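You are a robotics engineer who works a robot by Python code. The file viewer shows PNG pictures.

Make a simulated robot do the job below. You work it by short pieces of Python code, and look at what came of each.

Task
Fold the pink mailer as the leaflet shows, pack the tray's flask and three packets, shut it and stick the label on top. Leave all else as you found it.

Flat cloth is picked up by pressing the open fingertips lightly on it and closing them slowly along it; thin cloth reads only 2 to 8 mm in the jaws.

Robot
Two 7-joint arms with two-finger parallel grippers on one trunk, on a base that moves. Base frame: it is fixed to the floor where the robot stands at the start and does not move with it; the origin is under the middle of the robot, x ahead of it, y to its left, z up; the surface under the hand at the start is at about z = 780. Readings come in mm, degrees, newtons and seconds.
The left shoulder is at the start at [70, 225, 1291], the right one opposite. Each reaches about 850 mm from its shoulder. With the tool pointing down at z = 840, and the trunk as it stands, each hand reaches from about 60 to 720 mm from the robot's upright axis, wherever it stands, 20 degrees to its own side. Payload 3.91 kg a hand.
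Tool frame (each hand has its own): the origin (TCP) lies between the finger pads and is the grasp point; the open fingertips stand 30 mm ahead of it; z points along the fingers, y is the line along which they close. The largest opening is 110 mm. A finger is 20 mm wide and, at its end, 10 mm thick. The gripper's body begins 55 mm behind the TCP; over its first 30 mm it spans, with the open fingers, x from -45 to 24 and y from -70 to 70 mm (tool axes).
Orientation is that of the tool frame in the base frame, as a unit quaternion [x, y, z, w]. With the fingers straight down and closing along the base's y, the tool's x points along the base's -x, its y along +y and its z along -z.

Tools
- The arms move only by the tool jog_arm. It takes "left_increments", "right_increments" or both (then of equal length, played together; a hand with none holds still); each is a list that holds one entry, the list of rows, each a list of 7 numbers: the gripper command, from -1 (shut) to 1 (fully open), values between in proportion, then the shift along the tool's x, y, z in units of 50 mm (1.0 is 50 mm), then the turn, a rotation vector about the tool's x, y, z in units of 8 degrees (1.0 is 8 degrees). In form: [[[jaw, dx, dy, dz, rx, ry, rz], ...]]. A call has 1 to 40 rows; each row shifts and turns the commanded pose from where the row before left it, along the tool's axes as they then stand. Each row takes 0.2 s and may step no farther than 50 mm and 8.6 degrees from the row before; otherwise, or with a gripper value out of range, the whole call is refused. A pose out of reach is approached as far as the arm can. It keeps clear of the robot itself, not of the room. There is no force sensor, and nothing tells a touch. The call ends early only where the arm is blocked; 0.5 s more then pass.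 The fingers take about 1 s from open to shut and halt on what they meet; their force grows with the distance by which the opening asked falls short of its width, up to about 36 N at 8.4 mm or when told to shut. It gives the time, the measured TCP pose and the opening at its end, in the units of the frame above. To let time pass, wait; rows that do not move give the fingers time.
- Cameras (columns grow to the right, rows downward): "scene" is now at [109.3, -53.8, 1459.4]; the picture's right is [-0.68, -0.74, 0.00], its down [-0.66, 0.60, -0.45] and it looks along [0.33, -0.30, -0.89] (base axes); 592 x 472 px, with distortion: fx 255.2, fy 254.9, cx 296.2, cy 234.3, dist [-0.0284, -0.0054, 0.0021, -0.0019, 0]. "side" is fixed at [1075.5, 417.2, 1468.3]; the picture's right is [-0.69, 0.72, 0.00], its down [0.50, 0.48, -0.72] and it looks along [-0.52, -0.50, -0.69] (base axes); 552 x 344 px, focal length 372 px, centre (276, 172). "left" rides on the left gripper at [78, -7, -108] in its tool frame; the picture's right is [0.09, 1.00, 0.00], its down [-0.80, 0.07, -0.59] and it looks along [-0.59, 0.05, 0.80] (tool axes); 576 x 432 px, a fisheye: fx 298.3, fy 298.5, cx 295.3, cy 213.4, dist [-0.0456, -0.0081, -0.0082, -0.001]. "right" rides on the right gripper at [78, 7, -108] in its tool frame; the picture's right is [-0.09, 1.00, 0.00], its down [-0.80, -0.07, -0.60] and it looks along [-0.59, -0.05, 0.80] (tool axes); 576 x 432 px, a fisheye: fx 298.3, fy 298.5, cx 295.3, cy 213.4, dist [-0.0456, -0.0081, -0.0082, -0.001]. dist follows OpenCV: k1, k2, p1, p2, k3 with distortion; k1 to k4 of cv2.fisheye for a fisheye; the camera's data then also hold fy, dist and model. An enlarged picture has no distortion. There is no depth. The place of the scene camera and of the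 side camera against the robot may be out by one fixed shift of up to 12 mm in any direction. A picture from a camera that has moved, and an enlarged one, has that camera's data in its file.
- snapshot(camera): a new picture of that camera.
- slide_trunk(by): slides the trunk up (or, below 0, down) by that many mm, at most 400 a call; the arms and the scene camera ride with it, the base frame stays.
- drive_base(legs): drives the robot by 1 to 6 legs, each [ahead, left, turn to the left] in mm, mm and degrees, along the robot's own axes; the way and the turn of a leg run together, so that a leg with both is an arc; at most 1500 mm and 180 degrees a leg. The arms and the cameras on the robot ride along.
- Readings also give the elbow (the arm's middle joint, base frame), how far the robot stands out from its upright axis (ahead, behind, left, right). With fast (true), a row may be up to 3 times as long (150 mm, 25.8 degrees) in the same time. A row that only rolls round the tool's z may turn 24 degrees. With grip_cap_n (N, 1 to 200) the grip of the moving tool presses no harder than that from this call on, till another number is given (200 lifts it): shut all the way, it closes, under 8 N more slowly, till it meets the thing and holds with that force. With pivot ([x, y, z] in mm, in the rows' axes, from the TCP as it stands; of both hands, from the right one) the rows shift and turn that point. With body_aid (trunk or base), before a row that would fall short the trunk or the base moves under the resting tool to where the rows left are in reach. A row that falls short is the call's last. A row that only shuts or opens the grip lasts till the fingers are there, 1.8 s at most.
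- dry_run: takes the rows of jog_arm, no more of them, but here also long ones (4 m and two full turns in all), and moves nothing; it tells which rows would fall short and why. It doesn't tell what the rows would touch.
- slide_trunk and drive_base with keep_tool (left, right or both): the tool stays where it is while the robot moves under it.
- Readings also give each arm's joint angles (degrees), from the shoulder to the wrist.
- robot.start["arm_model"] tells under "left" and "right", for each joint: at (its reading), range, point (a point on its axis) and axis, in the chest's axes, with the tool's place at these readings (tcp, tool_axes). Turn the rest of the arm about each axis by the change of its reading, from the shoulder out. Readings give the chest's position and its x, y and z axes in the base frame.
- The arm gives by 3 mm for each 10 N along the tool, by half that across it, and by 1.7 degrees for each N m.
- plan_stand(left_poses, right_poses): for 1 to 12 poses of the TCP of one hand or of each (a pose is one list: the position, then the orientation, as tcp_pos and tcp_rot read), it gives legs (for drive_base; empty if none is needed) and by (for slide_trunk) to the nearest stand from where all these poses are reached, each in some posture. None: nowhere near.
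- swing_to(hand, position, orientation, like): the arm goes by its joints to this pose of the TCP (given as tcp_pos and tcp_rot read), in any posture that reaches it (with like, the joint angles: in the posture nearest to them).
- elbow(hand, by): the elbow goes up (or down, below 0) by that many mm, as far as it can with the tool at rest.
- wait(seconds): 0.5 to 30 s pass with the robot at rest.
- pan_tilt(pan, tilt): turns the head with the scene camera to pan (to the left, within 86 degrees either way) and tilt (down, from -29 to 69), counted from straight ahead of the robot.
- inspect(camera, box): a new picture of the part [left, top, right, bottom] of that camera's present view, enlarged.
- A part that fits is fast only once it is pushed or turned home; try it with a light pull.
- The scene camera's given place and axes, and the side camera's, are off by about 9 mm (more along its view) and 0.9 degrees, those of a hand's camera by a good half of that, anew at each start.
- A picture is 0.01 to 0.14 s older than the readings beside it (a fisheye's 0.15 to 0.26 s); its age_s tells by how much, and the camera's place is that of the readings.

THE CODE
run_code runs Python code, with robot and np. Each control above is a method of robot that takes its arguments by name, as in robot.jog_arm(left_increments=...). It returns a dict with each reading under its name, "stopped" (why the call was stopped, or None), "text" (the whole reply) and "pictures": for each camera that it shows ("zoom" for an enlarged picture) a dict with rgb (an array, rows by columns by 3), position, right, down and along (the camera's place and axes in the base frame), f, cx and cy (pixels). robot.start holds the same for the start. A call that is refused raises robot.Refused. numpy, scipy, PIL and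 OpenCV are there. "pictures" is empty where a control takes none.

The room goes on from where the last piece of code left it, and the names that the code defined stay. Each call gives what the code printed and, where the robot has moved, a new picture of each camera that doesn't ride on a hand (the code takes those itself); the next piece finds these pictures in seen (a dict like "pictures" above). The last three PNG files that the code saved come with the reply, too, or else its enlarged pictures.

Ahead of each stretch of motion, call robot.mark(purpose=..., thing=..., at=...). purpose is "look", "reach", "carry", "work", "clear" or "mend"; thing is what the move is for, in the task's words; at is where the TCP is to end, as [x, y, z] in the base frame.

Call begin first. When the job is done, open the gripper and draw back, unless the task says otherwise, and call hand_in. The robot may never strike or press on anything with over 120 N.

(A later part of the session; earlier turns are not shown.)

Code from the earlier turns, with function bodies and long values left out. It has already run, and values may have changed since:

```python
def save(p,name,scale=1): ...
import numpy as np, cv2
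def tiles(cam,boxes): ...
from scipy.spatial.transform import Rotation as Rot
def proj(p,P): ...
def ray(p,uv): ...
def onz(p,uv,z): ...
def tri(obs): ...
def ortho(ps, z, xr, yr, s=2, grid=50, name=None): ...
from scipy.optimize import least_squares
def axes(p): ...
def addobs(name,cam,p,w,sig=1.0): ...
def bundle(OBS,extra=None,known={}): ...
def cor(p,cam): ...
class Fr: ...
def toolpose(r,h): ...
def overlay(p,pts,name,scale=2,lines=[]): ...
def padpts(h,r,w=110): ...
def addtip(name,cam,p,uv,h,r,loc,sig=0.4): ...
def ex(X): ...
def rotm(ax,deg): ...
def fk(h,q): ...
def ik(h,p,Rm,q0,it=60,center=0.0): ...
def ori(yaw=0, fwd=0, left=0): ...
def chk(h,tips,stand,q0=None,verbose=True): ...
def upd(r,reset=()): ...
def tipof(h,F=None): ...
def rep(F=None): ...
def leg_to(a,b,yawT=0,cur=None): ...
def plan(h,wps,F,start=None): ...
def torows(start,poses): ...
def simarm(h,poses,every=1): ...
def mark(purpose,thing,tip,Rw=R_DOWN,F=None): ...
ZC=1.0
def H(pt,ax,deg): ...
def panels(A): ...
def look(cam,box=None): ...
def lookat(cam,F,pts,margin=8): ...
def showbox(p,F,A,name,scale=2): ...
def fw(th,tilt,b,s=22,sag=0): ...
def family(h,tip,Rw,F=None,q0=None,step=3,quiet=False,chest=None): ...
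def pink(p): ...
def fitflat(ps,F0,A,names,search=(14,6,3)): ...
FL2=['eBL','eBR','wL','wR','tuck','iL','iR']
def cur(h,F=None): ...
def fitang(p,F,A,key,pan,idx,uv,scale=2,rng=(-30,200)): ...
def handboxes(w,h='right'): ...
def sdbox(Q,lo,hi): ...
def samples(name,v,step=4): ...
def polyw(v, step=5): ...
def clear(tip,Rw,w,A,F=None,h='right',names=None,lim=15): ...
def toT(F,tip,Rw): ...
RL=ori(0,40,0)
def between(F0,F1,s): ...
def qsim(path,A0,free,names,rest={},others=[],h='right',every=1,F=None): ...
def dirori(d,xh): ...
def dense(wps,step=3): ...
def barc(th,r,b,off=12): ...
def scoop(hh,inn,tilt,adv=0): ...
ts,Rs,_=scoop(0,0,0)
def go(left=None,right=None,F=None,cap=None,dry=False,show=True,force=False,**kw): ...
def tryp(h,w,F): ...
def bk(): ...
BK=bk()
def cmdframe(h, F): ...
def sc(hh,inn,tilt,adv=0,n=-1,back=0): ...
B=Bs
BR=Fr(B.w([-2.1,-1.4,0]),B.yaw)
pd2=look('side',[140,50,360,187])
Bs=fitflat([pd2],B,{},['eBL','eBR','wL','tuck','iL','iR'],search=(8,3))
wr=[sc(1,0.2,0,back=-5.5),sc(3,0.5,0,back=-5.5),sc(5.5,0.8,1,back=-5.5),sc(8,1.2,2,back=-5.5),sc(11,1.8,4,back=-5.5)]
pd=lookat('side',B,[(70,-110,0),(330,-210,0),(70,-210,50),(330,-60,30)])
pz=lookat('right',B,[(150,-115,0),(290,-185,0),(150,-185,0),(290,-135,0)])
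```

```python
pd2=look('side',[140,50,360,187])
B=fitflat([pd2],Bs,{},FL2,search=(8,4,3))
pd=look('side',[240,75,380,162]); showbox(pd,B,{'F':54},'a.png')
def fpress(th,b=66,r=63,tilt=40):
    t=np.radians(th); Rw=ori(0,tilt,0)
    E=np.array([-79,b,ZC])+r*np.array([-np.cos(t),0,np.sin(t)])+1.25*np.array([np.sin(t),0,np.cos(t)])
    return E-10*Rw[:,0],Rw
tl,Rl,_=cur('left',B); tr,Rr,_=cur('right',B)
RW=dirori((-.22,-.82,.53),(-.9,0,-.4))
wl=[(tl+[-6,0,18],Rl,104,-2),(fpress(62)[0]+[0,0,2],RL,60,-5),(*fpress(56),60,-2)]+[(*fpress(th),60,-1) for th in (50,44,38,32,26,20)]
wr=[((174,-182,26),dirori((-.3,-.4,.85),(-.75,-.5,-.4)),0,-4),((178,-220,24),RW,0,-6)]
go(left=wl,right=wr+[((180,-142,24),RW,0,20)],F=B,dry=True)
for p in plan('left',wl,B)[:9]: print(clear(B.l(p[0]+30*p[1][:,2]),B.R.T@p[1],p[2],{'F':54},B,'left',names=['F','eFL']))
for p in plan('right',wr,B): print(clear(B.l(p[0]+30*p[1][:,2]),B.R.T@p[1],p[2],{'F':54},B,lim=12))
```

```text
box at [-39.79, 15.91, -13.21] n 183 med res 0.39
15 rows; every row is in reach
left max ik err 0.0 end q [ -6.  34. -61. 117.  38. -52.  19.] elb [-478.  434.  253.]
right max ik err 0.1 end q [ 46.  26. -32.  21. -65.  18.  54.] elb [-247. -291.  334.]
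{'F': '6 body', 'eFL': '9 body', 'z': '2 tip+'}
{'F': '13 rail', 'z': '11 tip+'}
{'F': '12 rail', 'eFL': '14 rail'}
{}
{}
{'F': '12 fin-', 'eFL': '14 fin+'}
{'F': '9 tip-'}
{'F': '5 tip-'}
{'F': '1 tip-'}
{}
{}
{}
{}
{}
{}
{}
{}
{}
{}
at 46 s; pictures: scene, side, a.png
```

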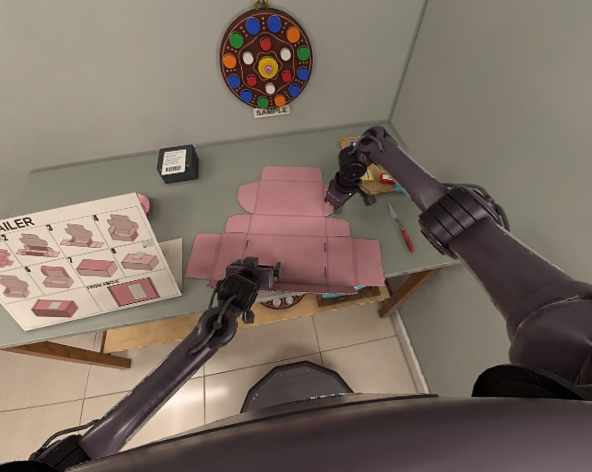

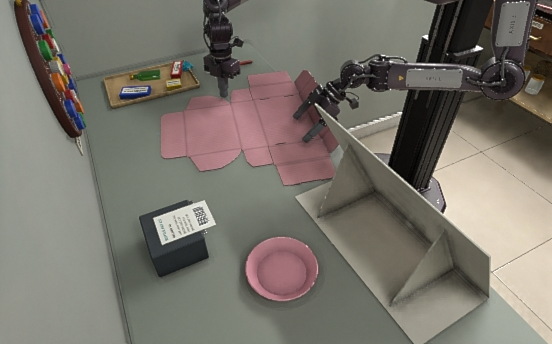

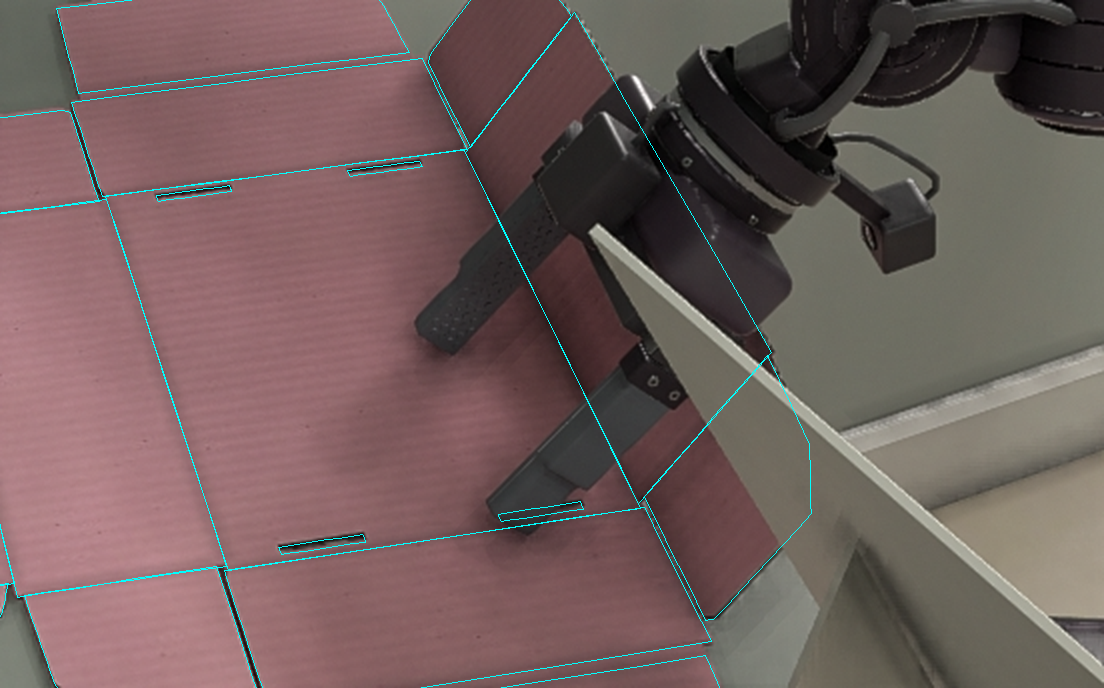

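```python
mark('mend','back wall of the mailer',wl[-1][0],RL,B)
r=go(left=wl,right=wr,F=B)
pd=look('side',[140,30,380,180]); showbox(pd,B,{'F':20},'a.png')
pr=look('right'); showbox(pr,B,{'F':20},'c.png')
```

```text
left tip [-129.8   68.9   29.9] cmd [-130.1   66.    30.1] rot err [-0.   0.  -0.4] w 60.0 q [ -7.  35. -61. 117.  37. -51.  19.] elb [-478.  433.  255.]
right tip [ 180.8 -220.    25.3] cmd [ 178. -220.   24.] rot err [ 0.2  0.1 -0.1] w 0.1 q [ 53.  31. -62.  14. -60.  45.  62.] elb [-236. -312.  356.]
chest [-522.9   51.5  509.8] clock 50.3 stopped None
at 50 s; pictures: scene, side, a.png, c.png
```

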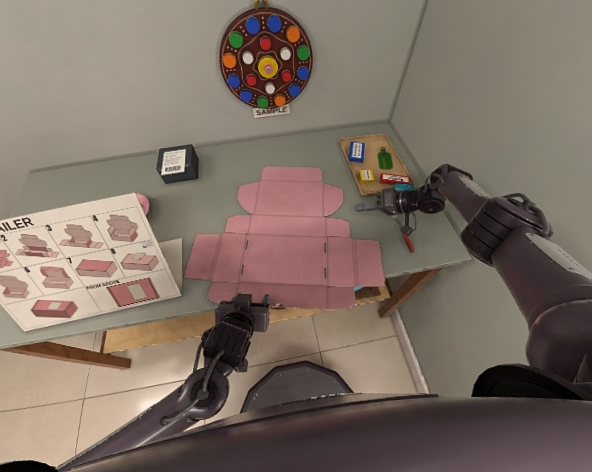

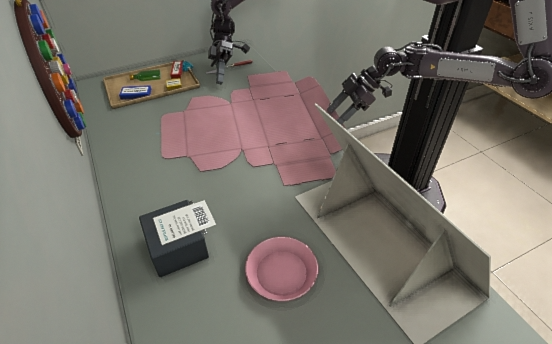

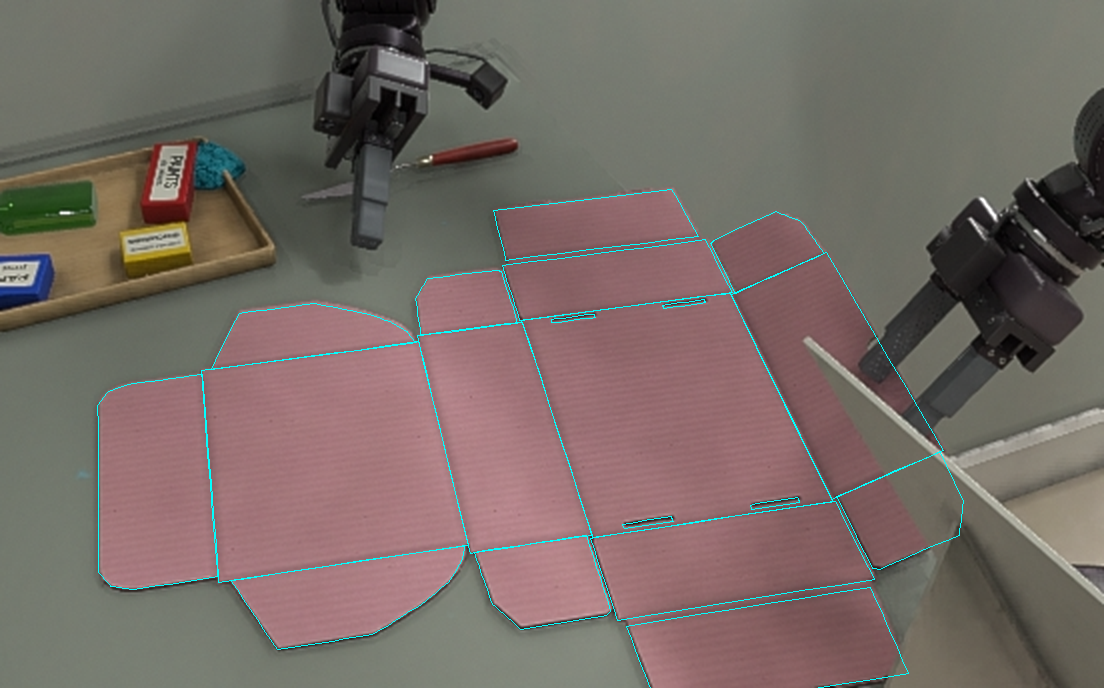

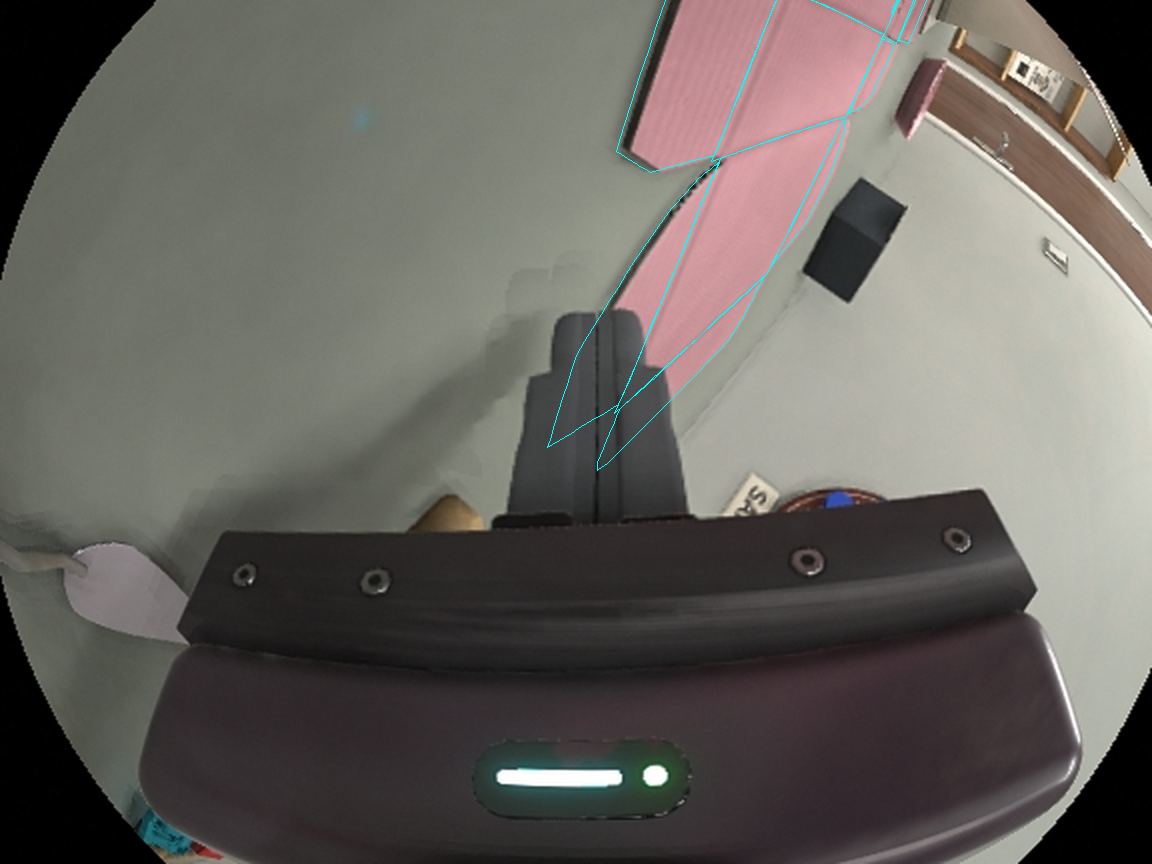

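```python
RPL=ori(-90,40,0); d50=np.array([-np.cos(np.radians(50)),0,np.sin(np.radians(50))]); hpl=np.array([-79,45,ZC])
wl=[(*fpress(40),60,-2),((-106,62,72),ori(-10,40,0),54,-2),((-118,56,104),ori(-50,40,0),46,25),(hpl+104*d50,RPL,44,25)]
for p in plan('left',wl,B): print(clear(B.l(p[0]+30*p[1][:,2]),B.R.T@p[1],p[2],{'F':54},B,'left',names=['F','eFL']))
go(left=wl+[(hpl+45*d50,RPL,44),(hpl+45*d50+[0,0,70],ori(-90,40,-9),0)],F=B,dry=True)
```

```text
{'F': '3 tip-'}
{'F': '-6 tip+'}
{'F': '-5 tip-'}
{'F': '2 tip-'}
{'F': '0 tip-'}
{'F': '4 tip-'}
{'F': '10 tip-'}
{}
{}
{}
{}
{}
{}
{}
{}
{}
21 rows; every row is in reach
left max ik err 0.0 end q [ 18.  47. -72. 127.   8. -63. -25.] elb [-385.  485.  302.]
at 50 s; pictures: scene, side
```

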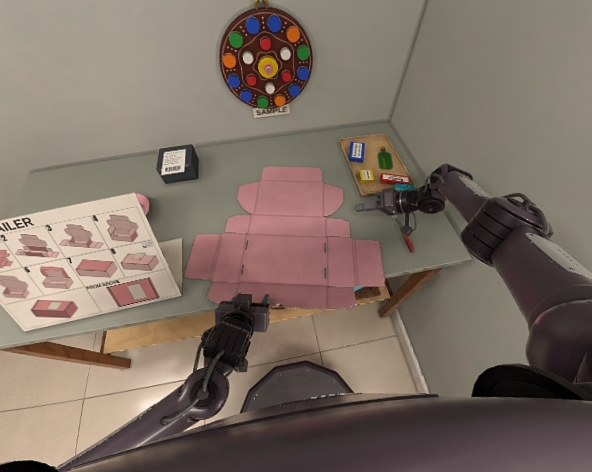

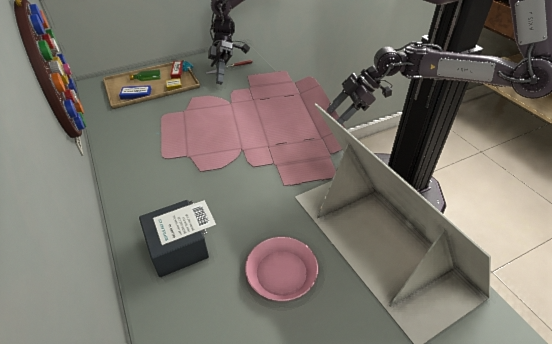

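```python
mark('mend','front wall of the mailer',hpl+45*d50,RPL,B)
r=go(left=wl,F=B)
pd=look('side',[240,65,380,152]); showbox(pd,B,{'F':45},'a.png')
pl=look('left'); showbox(pl,B,{'F':45},'c.png')
```

```text
left tip [-146.    46.7   81.8] cmd [-145.8   45.    80.7] rot err [ 0.2 -0.  -0.1] w 43.7 q [  42.   40. -114.  125.   55.  -71.  -47.] elb [-303.  454.  322.]
right tip [ 180.4 -220.2   25. ] cmd [ 178. -220.   24.] rot err [ 0.2 -0.   0.1] w 0.1 q [ 53.  31. -61.  14. -61.  44.  61.] elb [-237. -314.  358.]
chest [-522.2   51.8  509.1] clock 55.0 stopped None
at 55 s; pictures: scene, side, a.png, c.png
```

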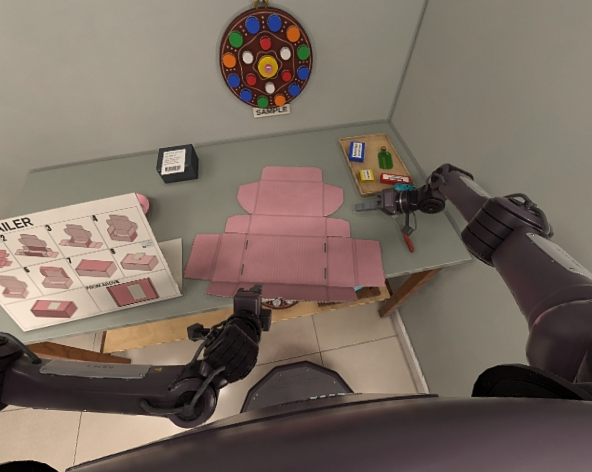

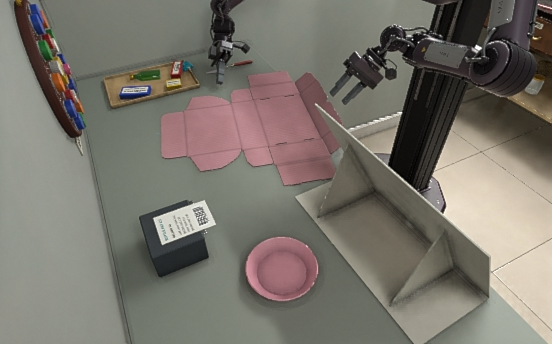

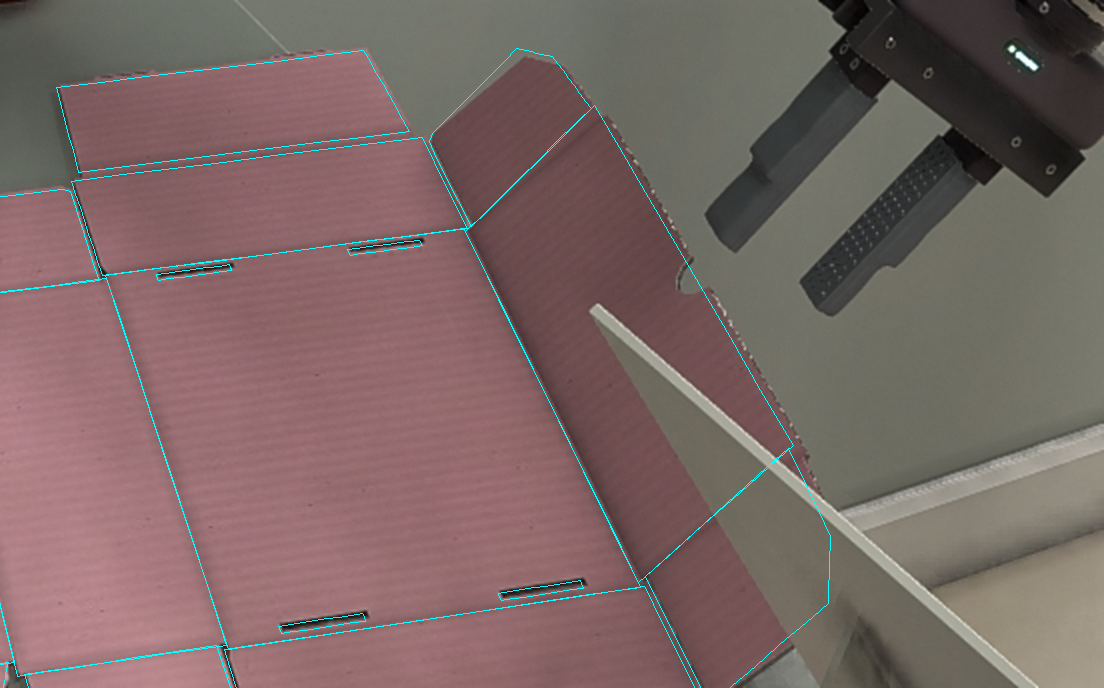

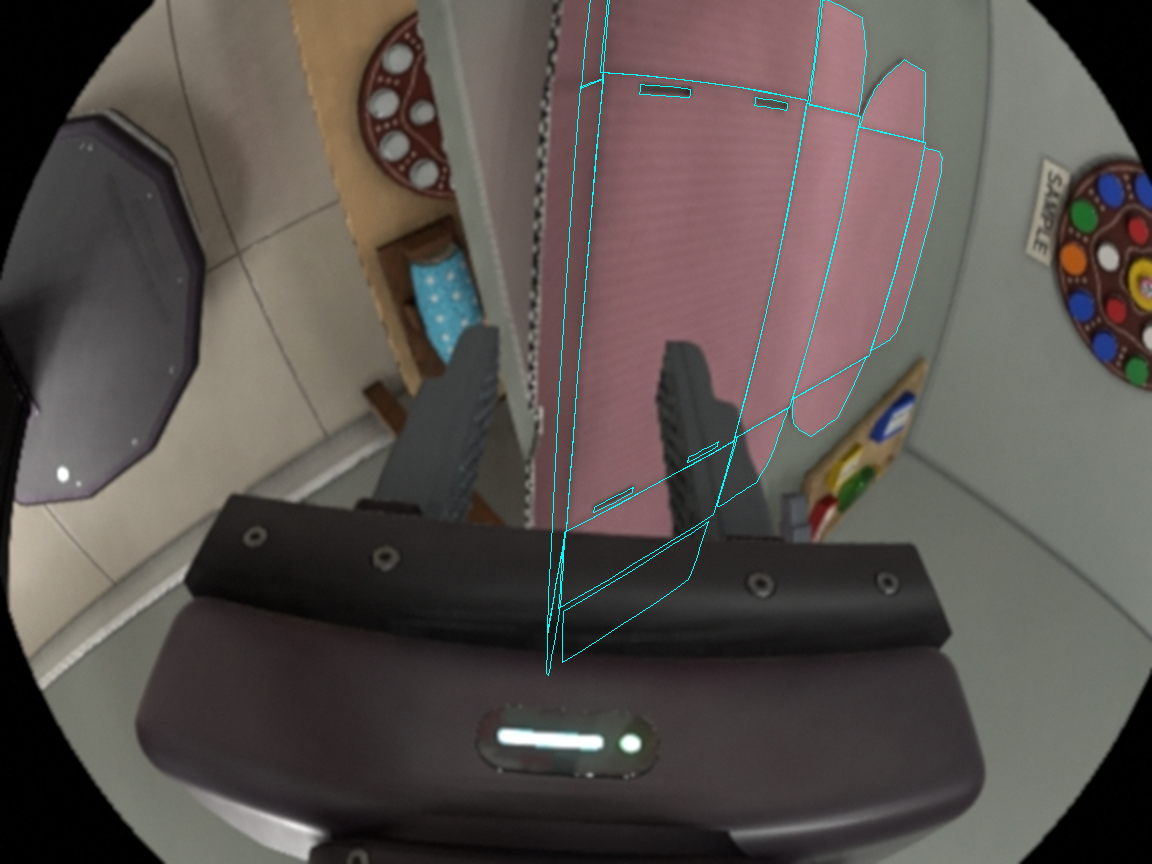

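```python
def dd(th): return np.array([-np.cos(np.radians(th)),0,np.sin(np.radians(th))])
RPL=ori(-90,46,0); g=hpl+44*dd(43)
wl=[(hpl+80*dd(43),RPL,36,18),(g,RPL,30,18),(g,RPL,0,-1)]
mark('mend','front wall of the mailer',g,RPL,B)
r=go(left=wl,F=B,cap=30)
RPL2=ori(-90,46,-8)
mark('mend','pink mailer',g+[0,0,66],RPL2,B)
r=go(left=[(g+[0,0,66],RPL2,0,11)],F=B)
pd=look('side',[140,30,380,180]); showbox(pd,B,{'F':43},'a.png')
pr=look('right'); showbox(pr,B,{'F':43},'c.png')
```

```text
left tip [-113.4   47.5   34.1] cmd [-111.2   45.    31. ] rot err [-0.2 -0.1  0.1] w 2.5 q [  39.   36. -113.  112.   51.  -60.  -40.] elb [-304.  441.  308.]
right tip [ 180.2 -220.1   25.2] cmd [ 178. -220.   24.] rot err [ 0.2 -0.   0.1] w 0.1 q [ 53.  31. -61.  14. -61.  45.  62.] elb [-241. -310.  356.]
chest [-522.5   51.9  509.4] clock 57.3 stopped None
left tip [-111.2   47.1   96.8] cmd [-111.2   45.    97. ] rot err [ 0.1 -0.  -0.1] w 2.3 q [  40.   46. -106.  125.   39.  -60.  -32.] elb [-317.  481.  336.]
right tip [ 180.3 -219.9   25.1] cmd [ 178. -220.   24.] rot err [ 0.2 -0.   0.1] w 0.1 q [ 53.  31. -62.  14. -61.  45.  62.] elb [-241. -310.  356.]
chest [-520.9   53.3  510.6] clock 59.8 stopped None
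at 60 s; pictures: scene, side, a.png, c.png
```

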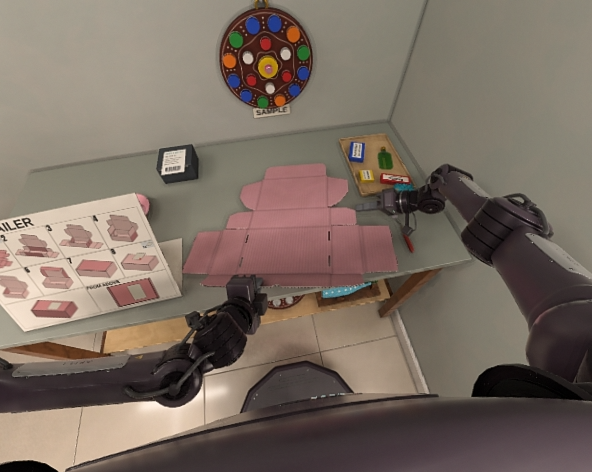

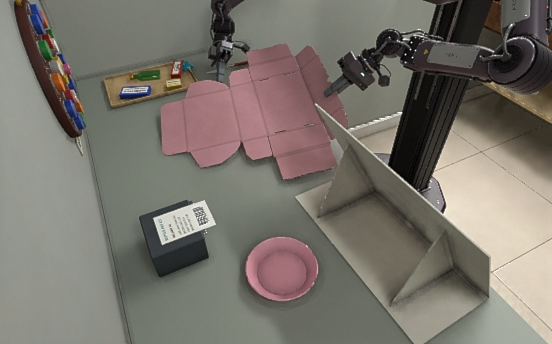

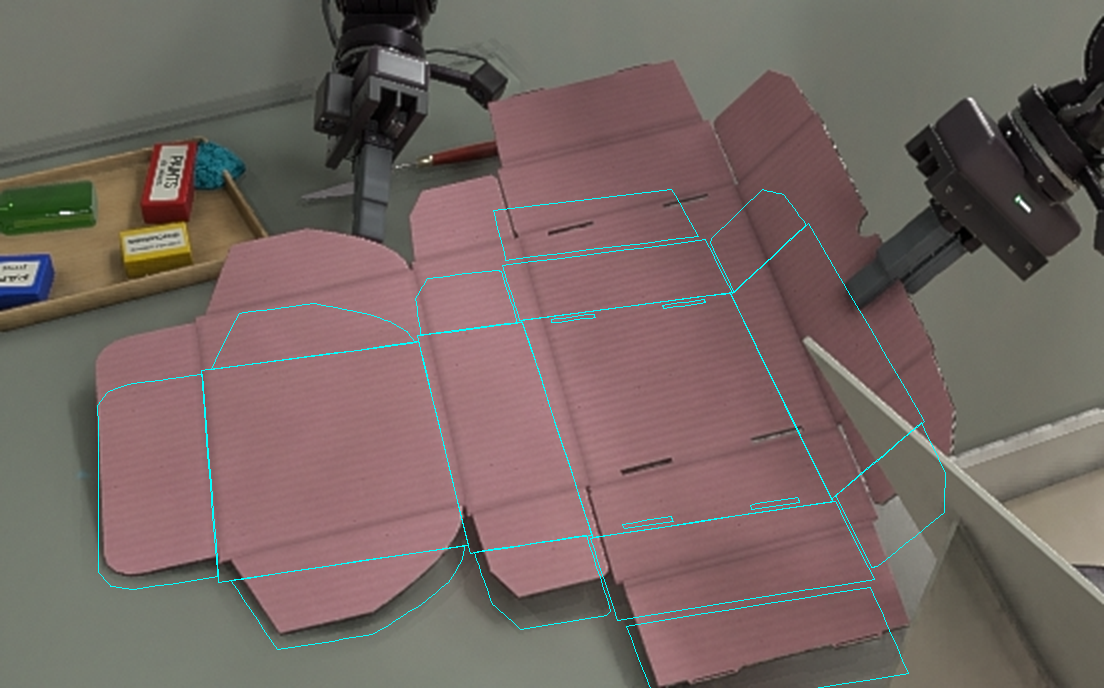

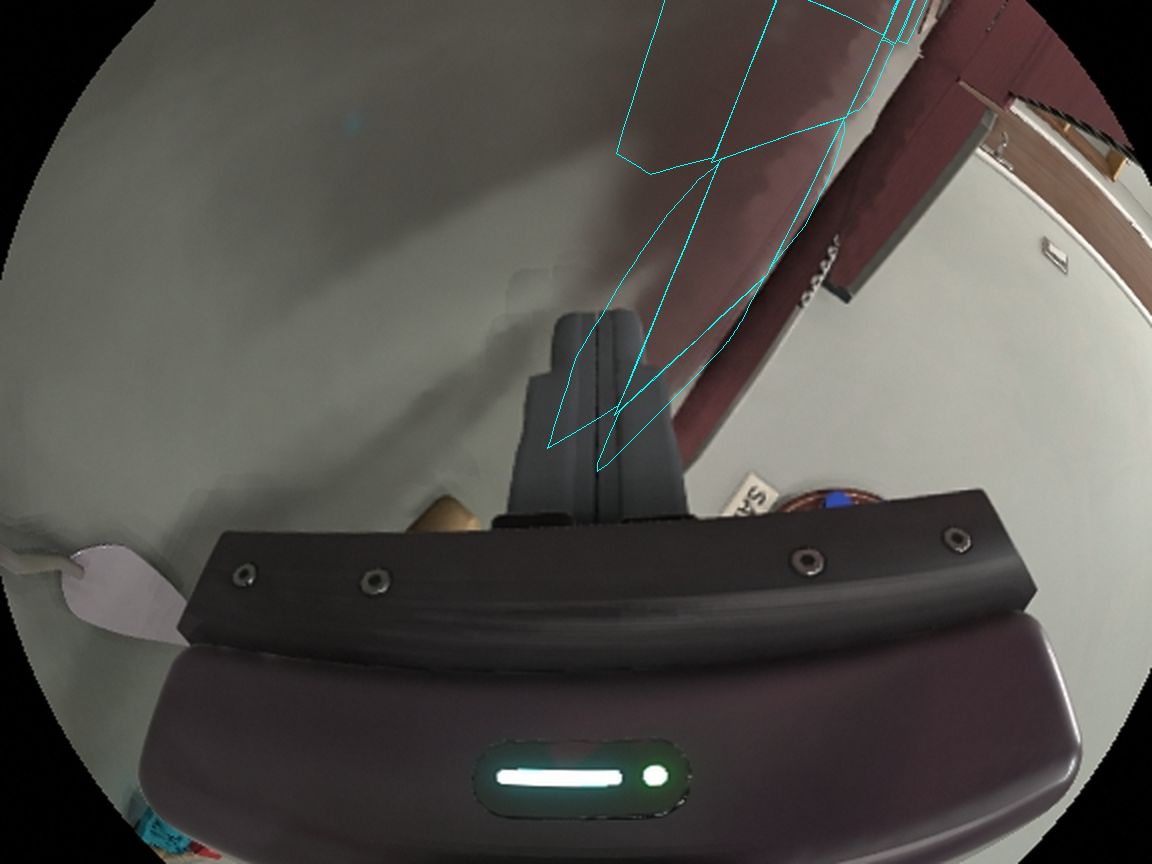

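```python
ps=look('scene',[290,160,400,248]); save(ps,'a.png',2)
def gfit(obs,F0,A0,free,x0=None):
    """obs: (picture, panel, corner index, uv). Fit a 6-dof pose offset and fold angles."""
    def f(x):
        A=dict(A0); A.update(zip(free,x[6:])); P=panels(A); Rm=Rot.from_rotvec(np.radians(x[3:6])).as_matrix(); r=[]
        for p,n,i,uv in obs:
            Q=F0.w(Rm@P[n][i]+x[:3]); w=ray(p,uv); d=Q-p['position']; r.extend(d-w*(d@w))
        return np.array(r)
    s=least_squares(f,np.r_[np.zeros(6),[A0.get(k,0) for k in free]]); return s.x,np.abs(s.fun).max()
obs=[(pd,'wR',4,(154,114.5)),(pd,'wR',5,(115.5,122)),(pd,'wL',5,(140.5,316.5)),(pd,'wL',4,(186,305.5)),(pd,'eBL',3,(260,298.5)),(pd,'iR',2,(244.5,51)),(pd,'iR',1,(337,30.5)),(pd,'iL',1,(454,313)),(pd,'eBR',3,(211,95.5))]
x,e=gfit(obs,B,{'F':43},[]); print(x,e)
Rm=Rot.from_rotvec(np.radians(x[3:6])).as_matrix()
for q in [(182,-155,1),(151,-173,1),(138,-198,1),(160,-115,1),(383,90,1)]: print(q,Rm@np.array(q)+x[:3])
```

```text
[-1.2 -6.9 59.4 -7.8  7.1 -0.6] 0.8601253857314077
(182, -155, 1) [ 179.2 -163.8   59.3]
(151, -173, 1) [ 148.4 -181.    65.6]
(138, -198, 1) [ 135.4 -205.5   70.6]
(160, -115, 1) [ 157.4 -123.7   56.6]
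(383, 90, 1) [379.1  75.2   1.5]
at 60 s; pictures: a.png
```

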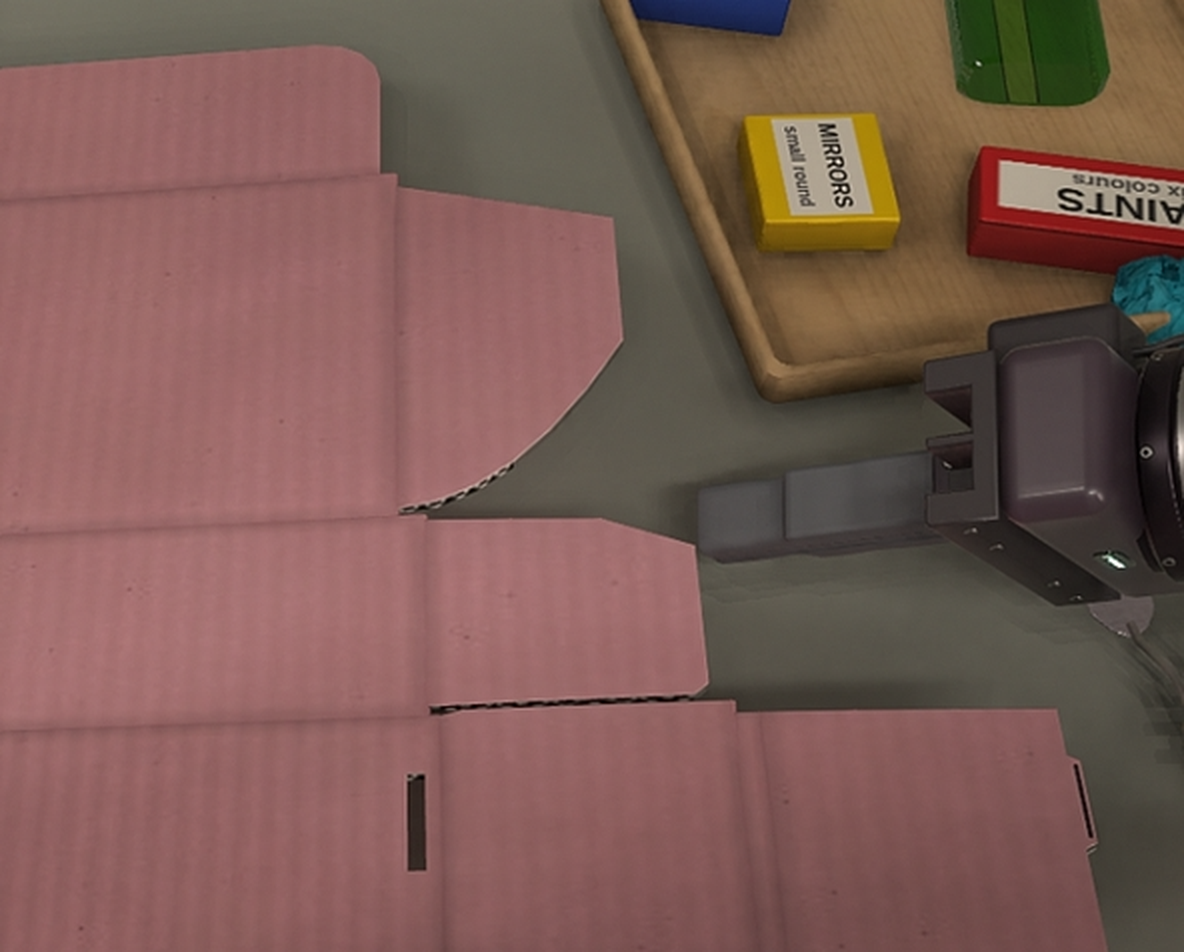

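```python
RW2=dirori((-.15,-.84,.52),(-1,0,-.15)); tin=np.array([184,-141,20.])
print(clear(tin+[2,0,1],RW2,0,{'B':22},lim=30))
mark('reach','back wall of the mailer',tin,RW2,B)
r=go(right=[(tin,RW2,0,16)],F=B)
mark('carry','pink mailer',g+[0,0,2],RPL,B)
r=go(left=[(g+[0,0,30],ori(-90,46,-4),0,12),(g+[0,0,1],RPL,0,7)],F=B)
pd=look('side',[140,30,380,180]); showbox(pd,B,{'F':43},'a.png')
pr=look('right'); showbox(pr,B,{'F':43},'c.png')
```

```text
{'B': '26 tip+', 'lid': '22 tip+', 'eBR': '24 fin-', 'wR': '-6 fin+', 'z': '9 rail'}
left tip [-111.1   47.6   96.7] cmd [-111.2   45.    97. ] rot err [-0.2 -0.  -0.1] w 2.3 q [  40.   46. -106.  125.   39.  -60.  -32.] elb [-321.  481.  337.]
right tip [ 186.9 -138.7   20.1] cmd [ 184. -141.   20.] rot err [0.3 0.1 0.2] w 0.1 q [ 55.  24. -75.  15. -48.  51.  90.] elb [-220. -275.  355.]
chest [-520.9   52.8  511.5] clock 61.3 stopped None
left tip [-111.6   47.6   33.6] cmd [-111.2   45.    32. ] rot err [-0.4 -0.5  0.3] w 2.3 q [  39.   36. -114.  111.   52.  -60.  -40.] elb [-306.  440.  311.]
right tip [ 185.8 -141.1   20.3] cmd [ 184. -141.   20.] rot err [ 0.3 -0.3  0.2] w 0.1 q [ 55.  24. -74.  15. -49.  50.  89.] elb [-220. -276.  354.]
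chest [-523.7   49.8  510.6] clock 63.4 stopped None
at 63 s; pictures: scene, side, a.png, c.png
```

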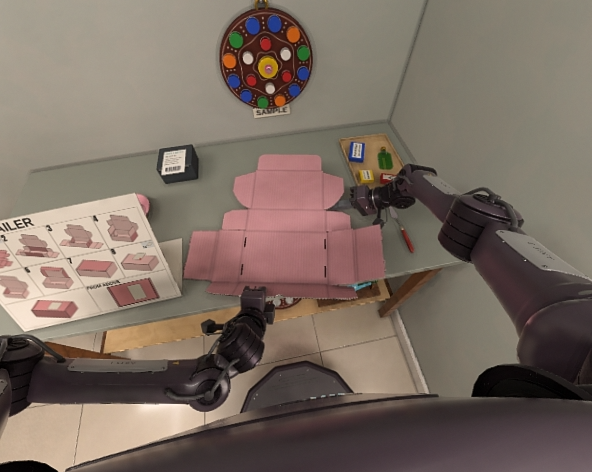

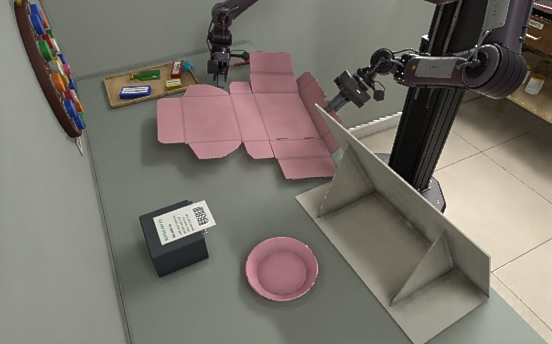

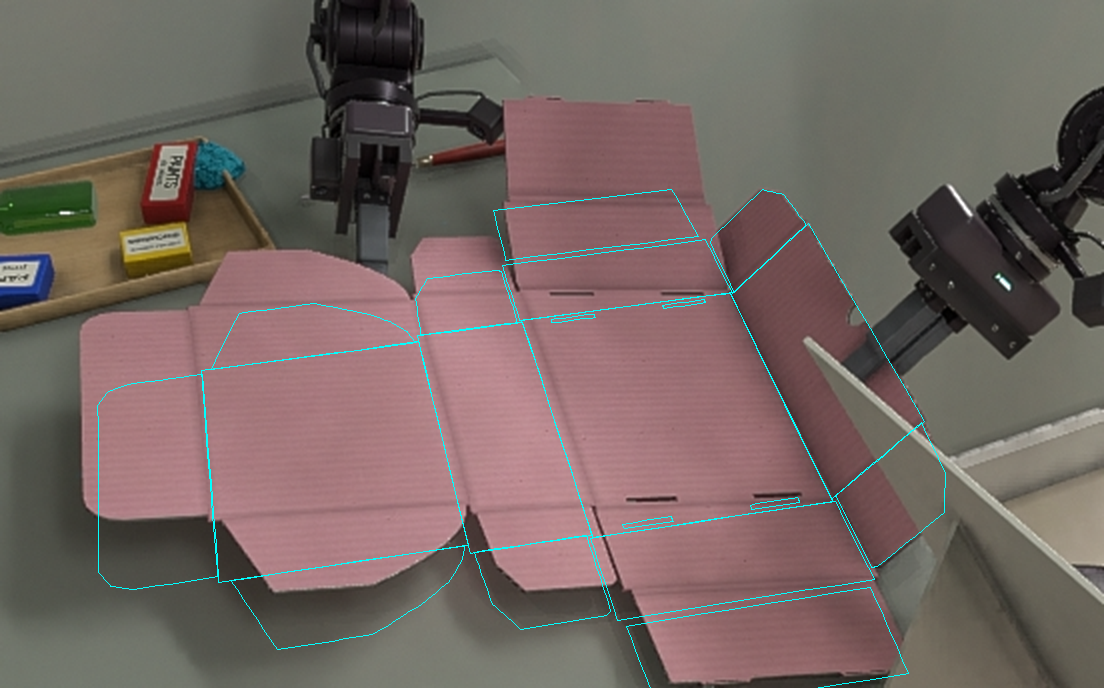

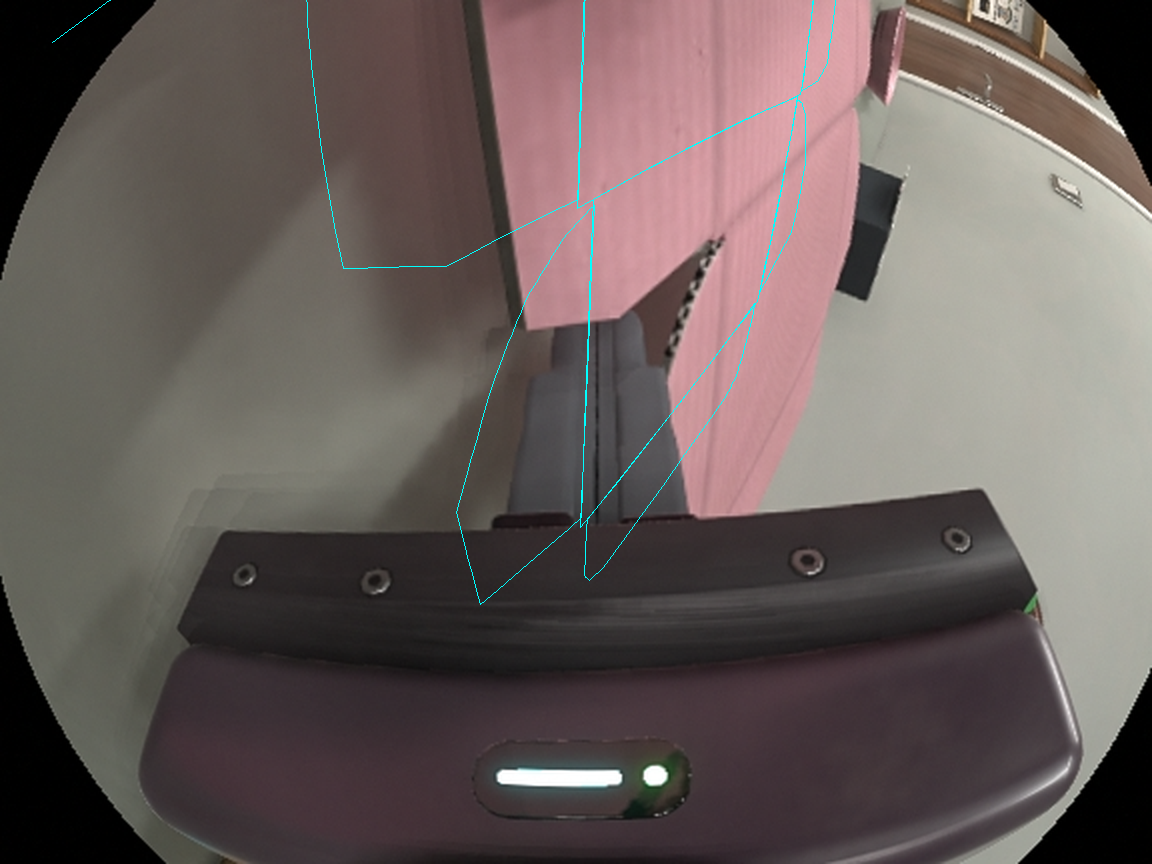

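```python
pd=look('side',[210,40,320,110]); save(pd,'a.png',2)
ps=look('scene',[310,165,420,253]); save(ps,'b.png',2)
```

```text
at 63 s; pictures: a.png, b.png
```

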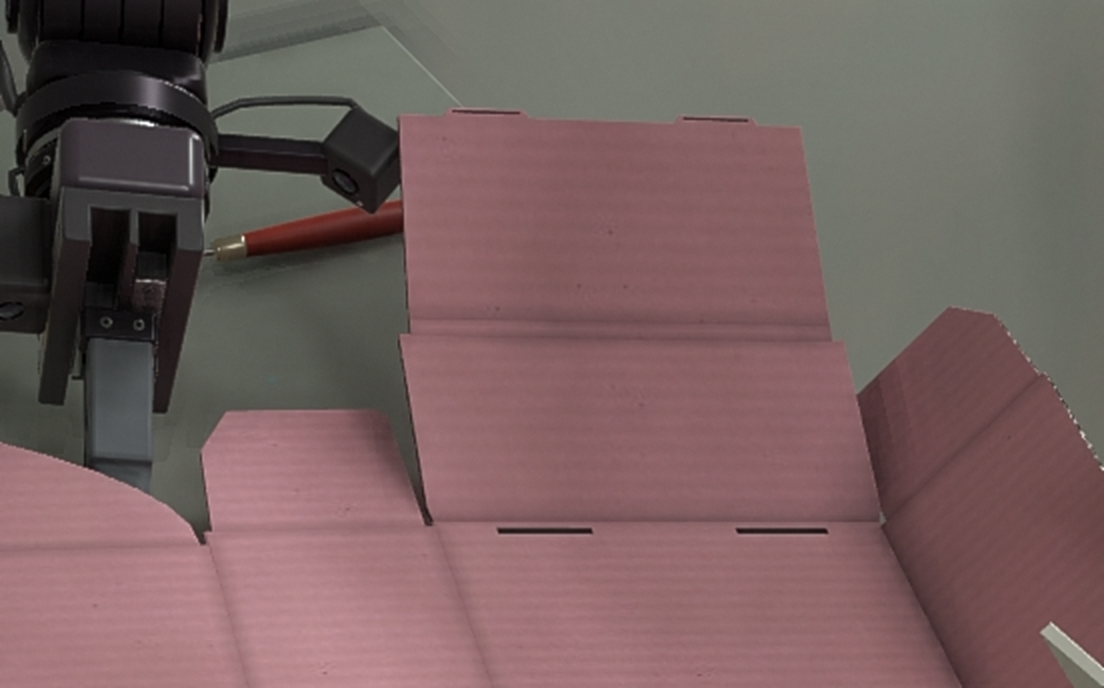

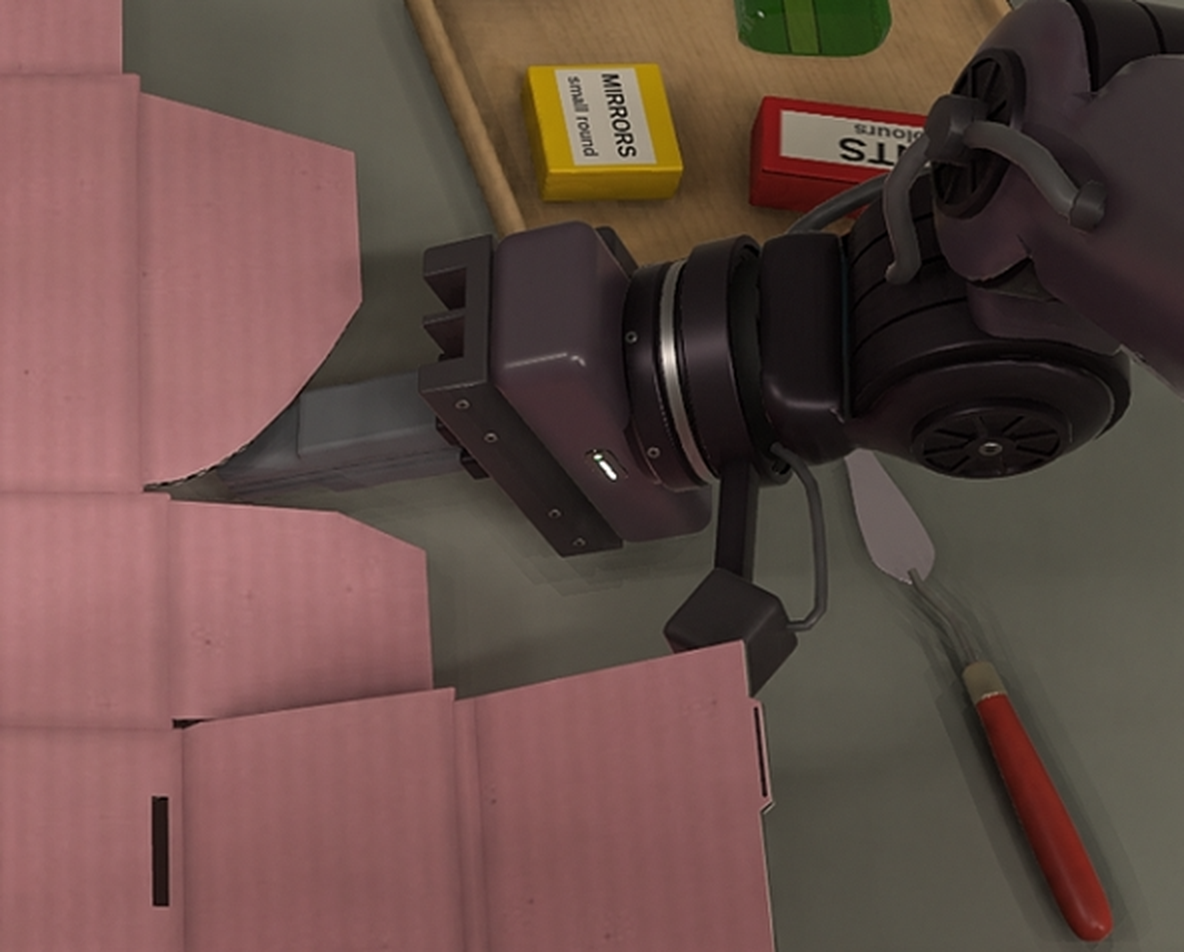

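```python
g2=g+[-24,0,1]
mark('mend','pink mailer',g2,RPL,B)
r=go(left=[(g2,RPL,0,6)],F=B)
pd=look('side',[140,30,380,180]); save(pd,'a.png',2)
ps=look('scene',[310,165,420,253]); save(ps,'b.png',2)
```

```text
left tip [-132.4   49.6   32.5] cmd [-135.2   45.    32. ] rot err [ 0.2 -0.6  1.3] w 2.5 q [  40.   34. -120.  112.   63.  -61.  -46.] elb [-300.  430.  306.]
right tip [ 185.6 -140.9   20. ] cmd [ 184. -141.   20.] rot err [0.2 0.2 0.1] w 0.1 q [ 55.  24. -73.  16. -50.  49.  89.] elb [-222. -279.  350.]
chest [-522.    50.1  509.8] clock 64.7 stopped None
at 65 s; pictures: scene, side, a.png, b.png
```

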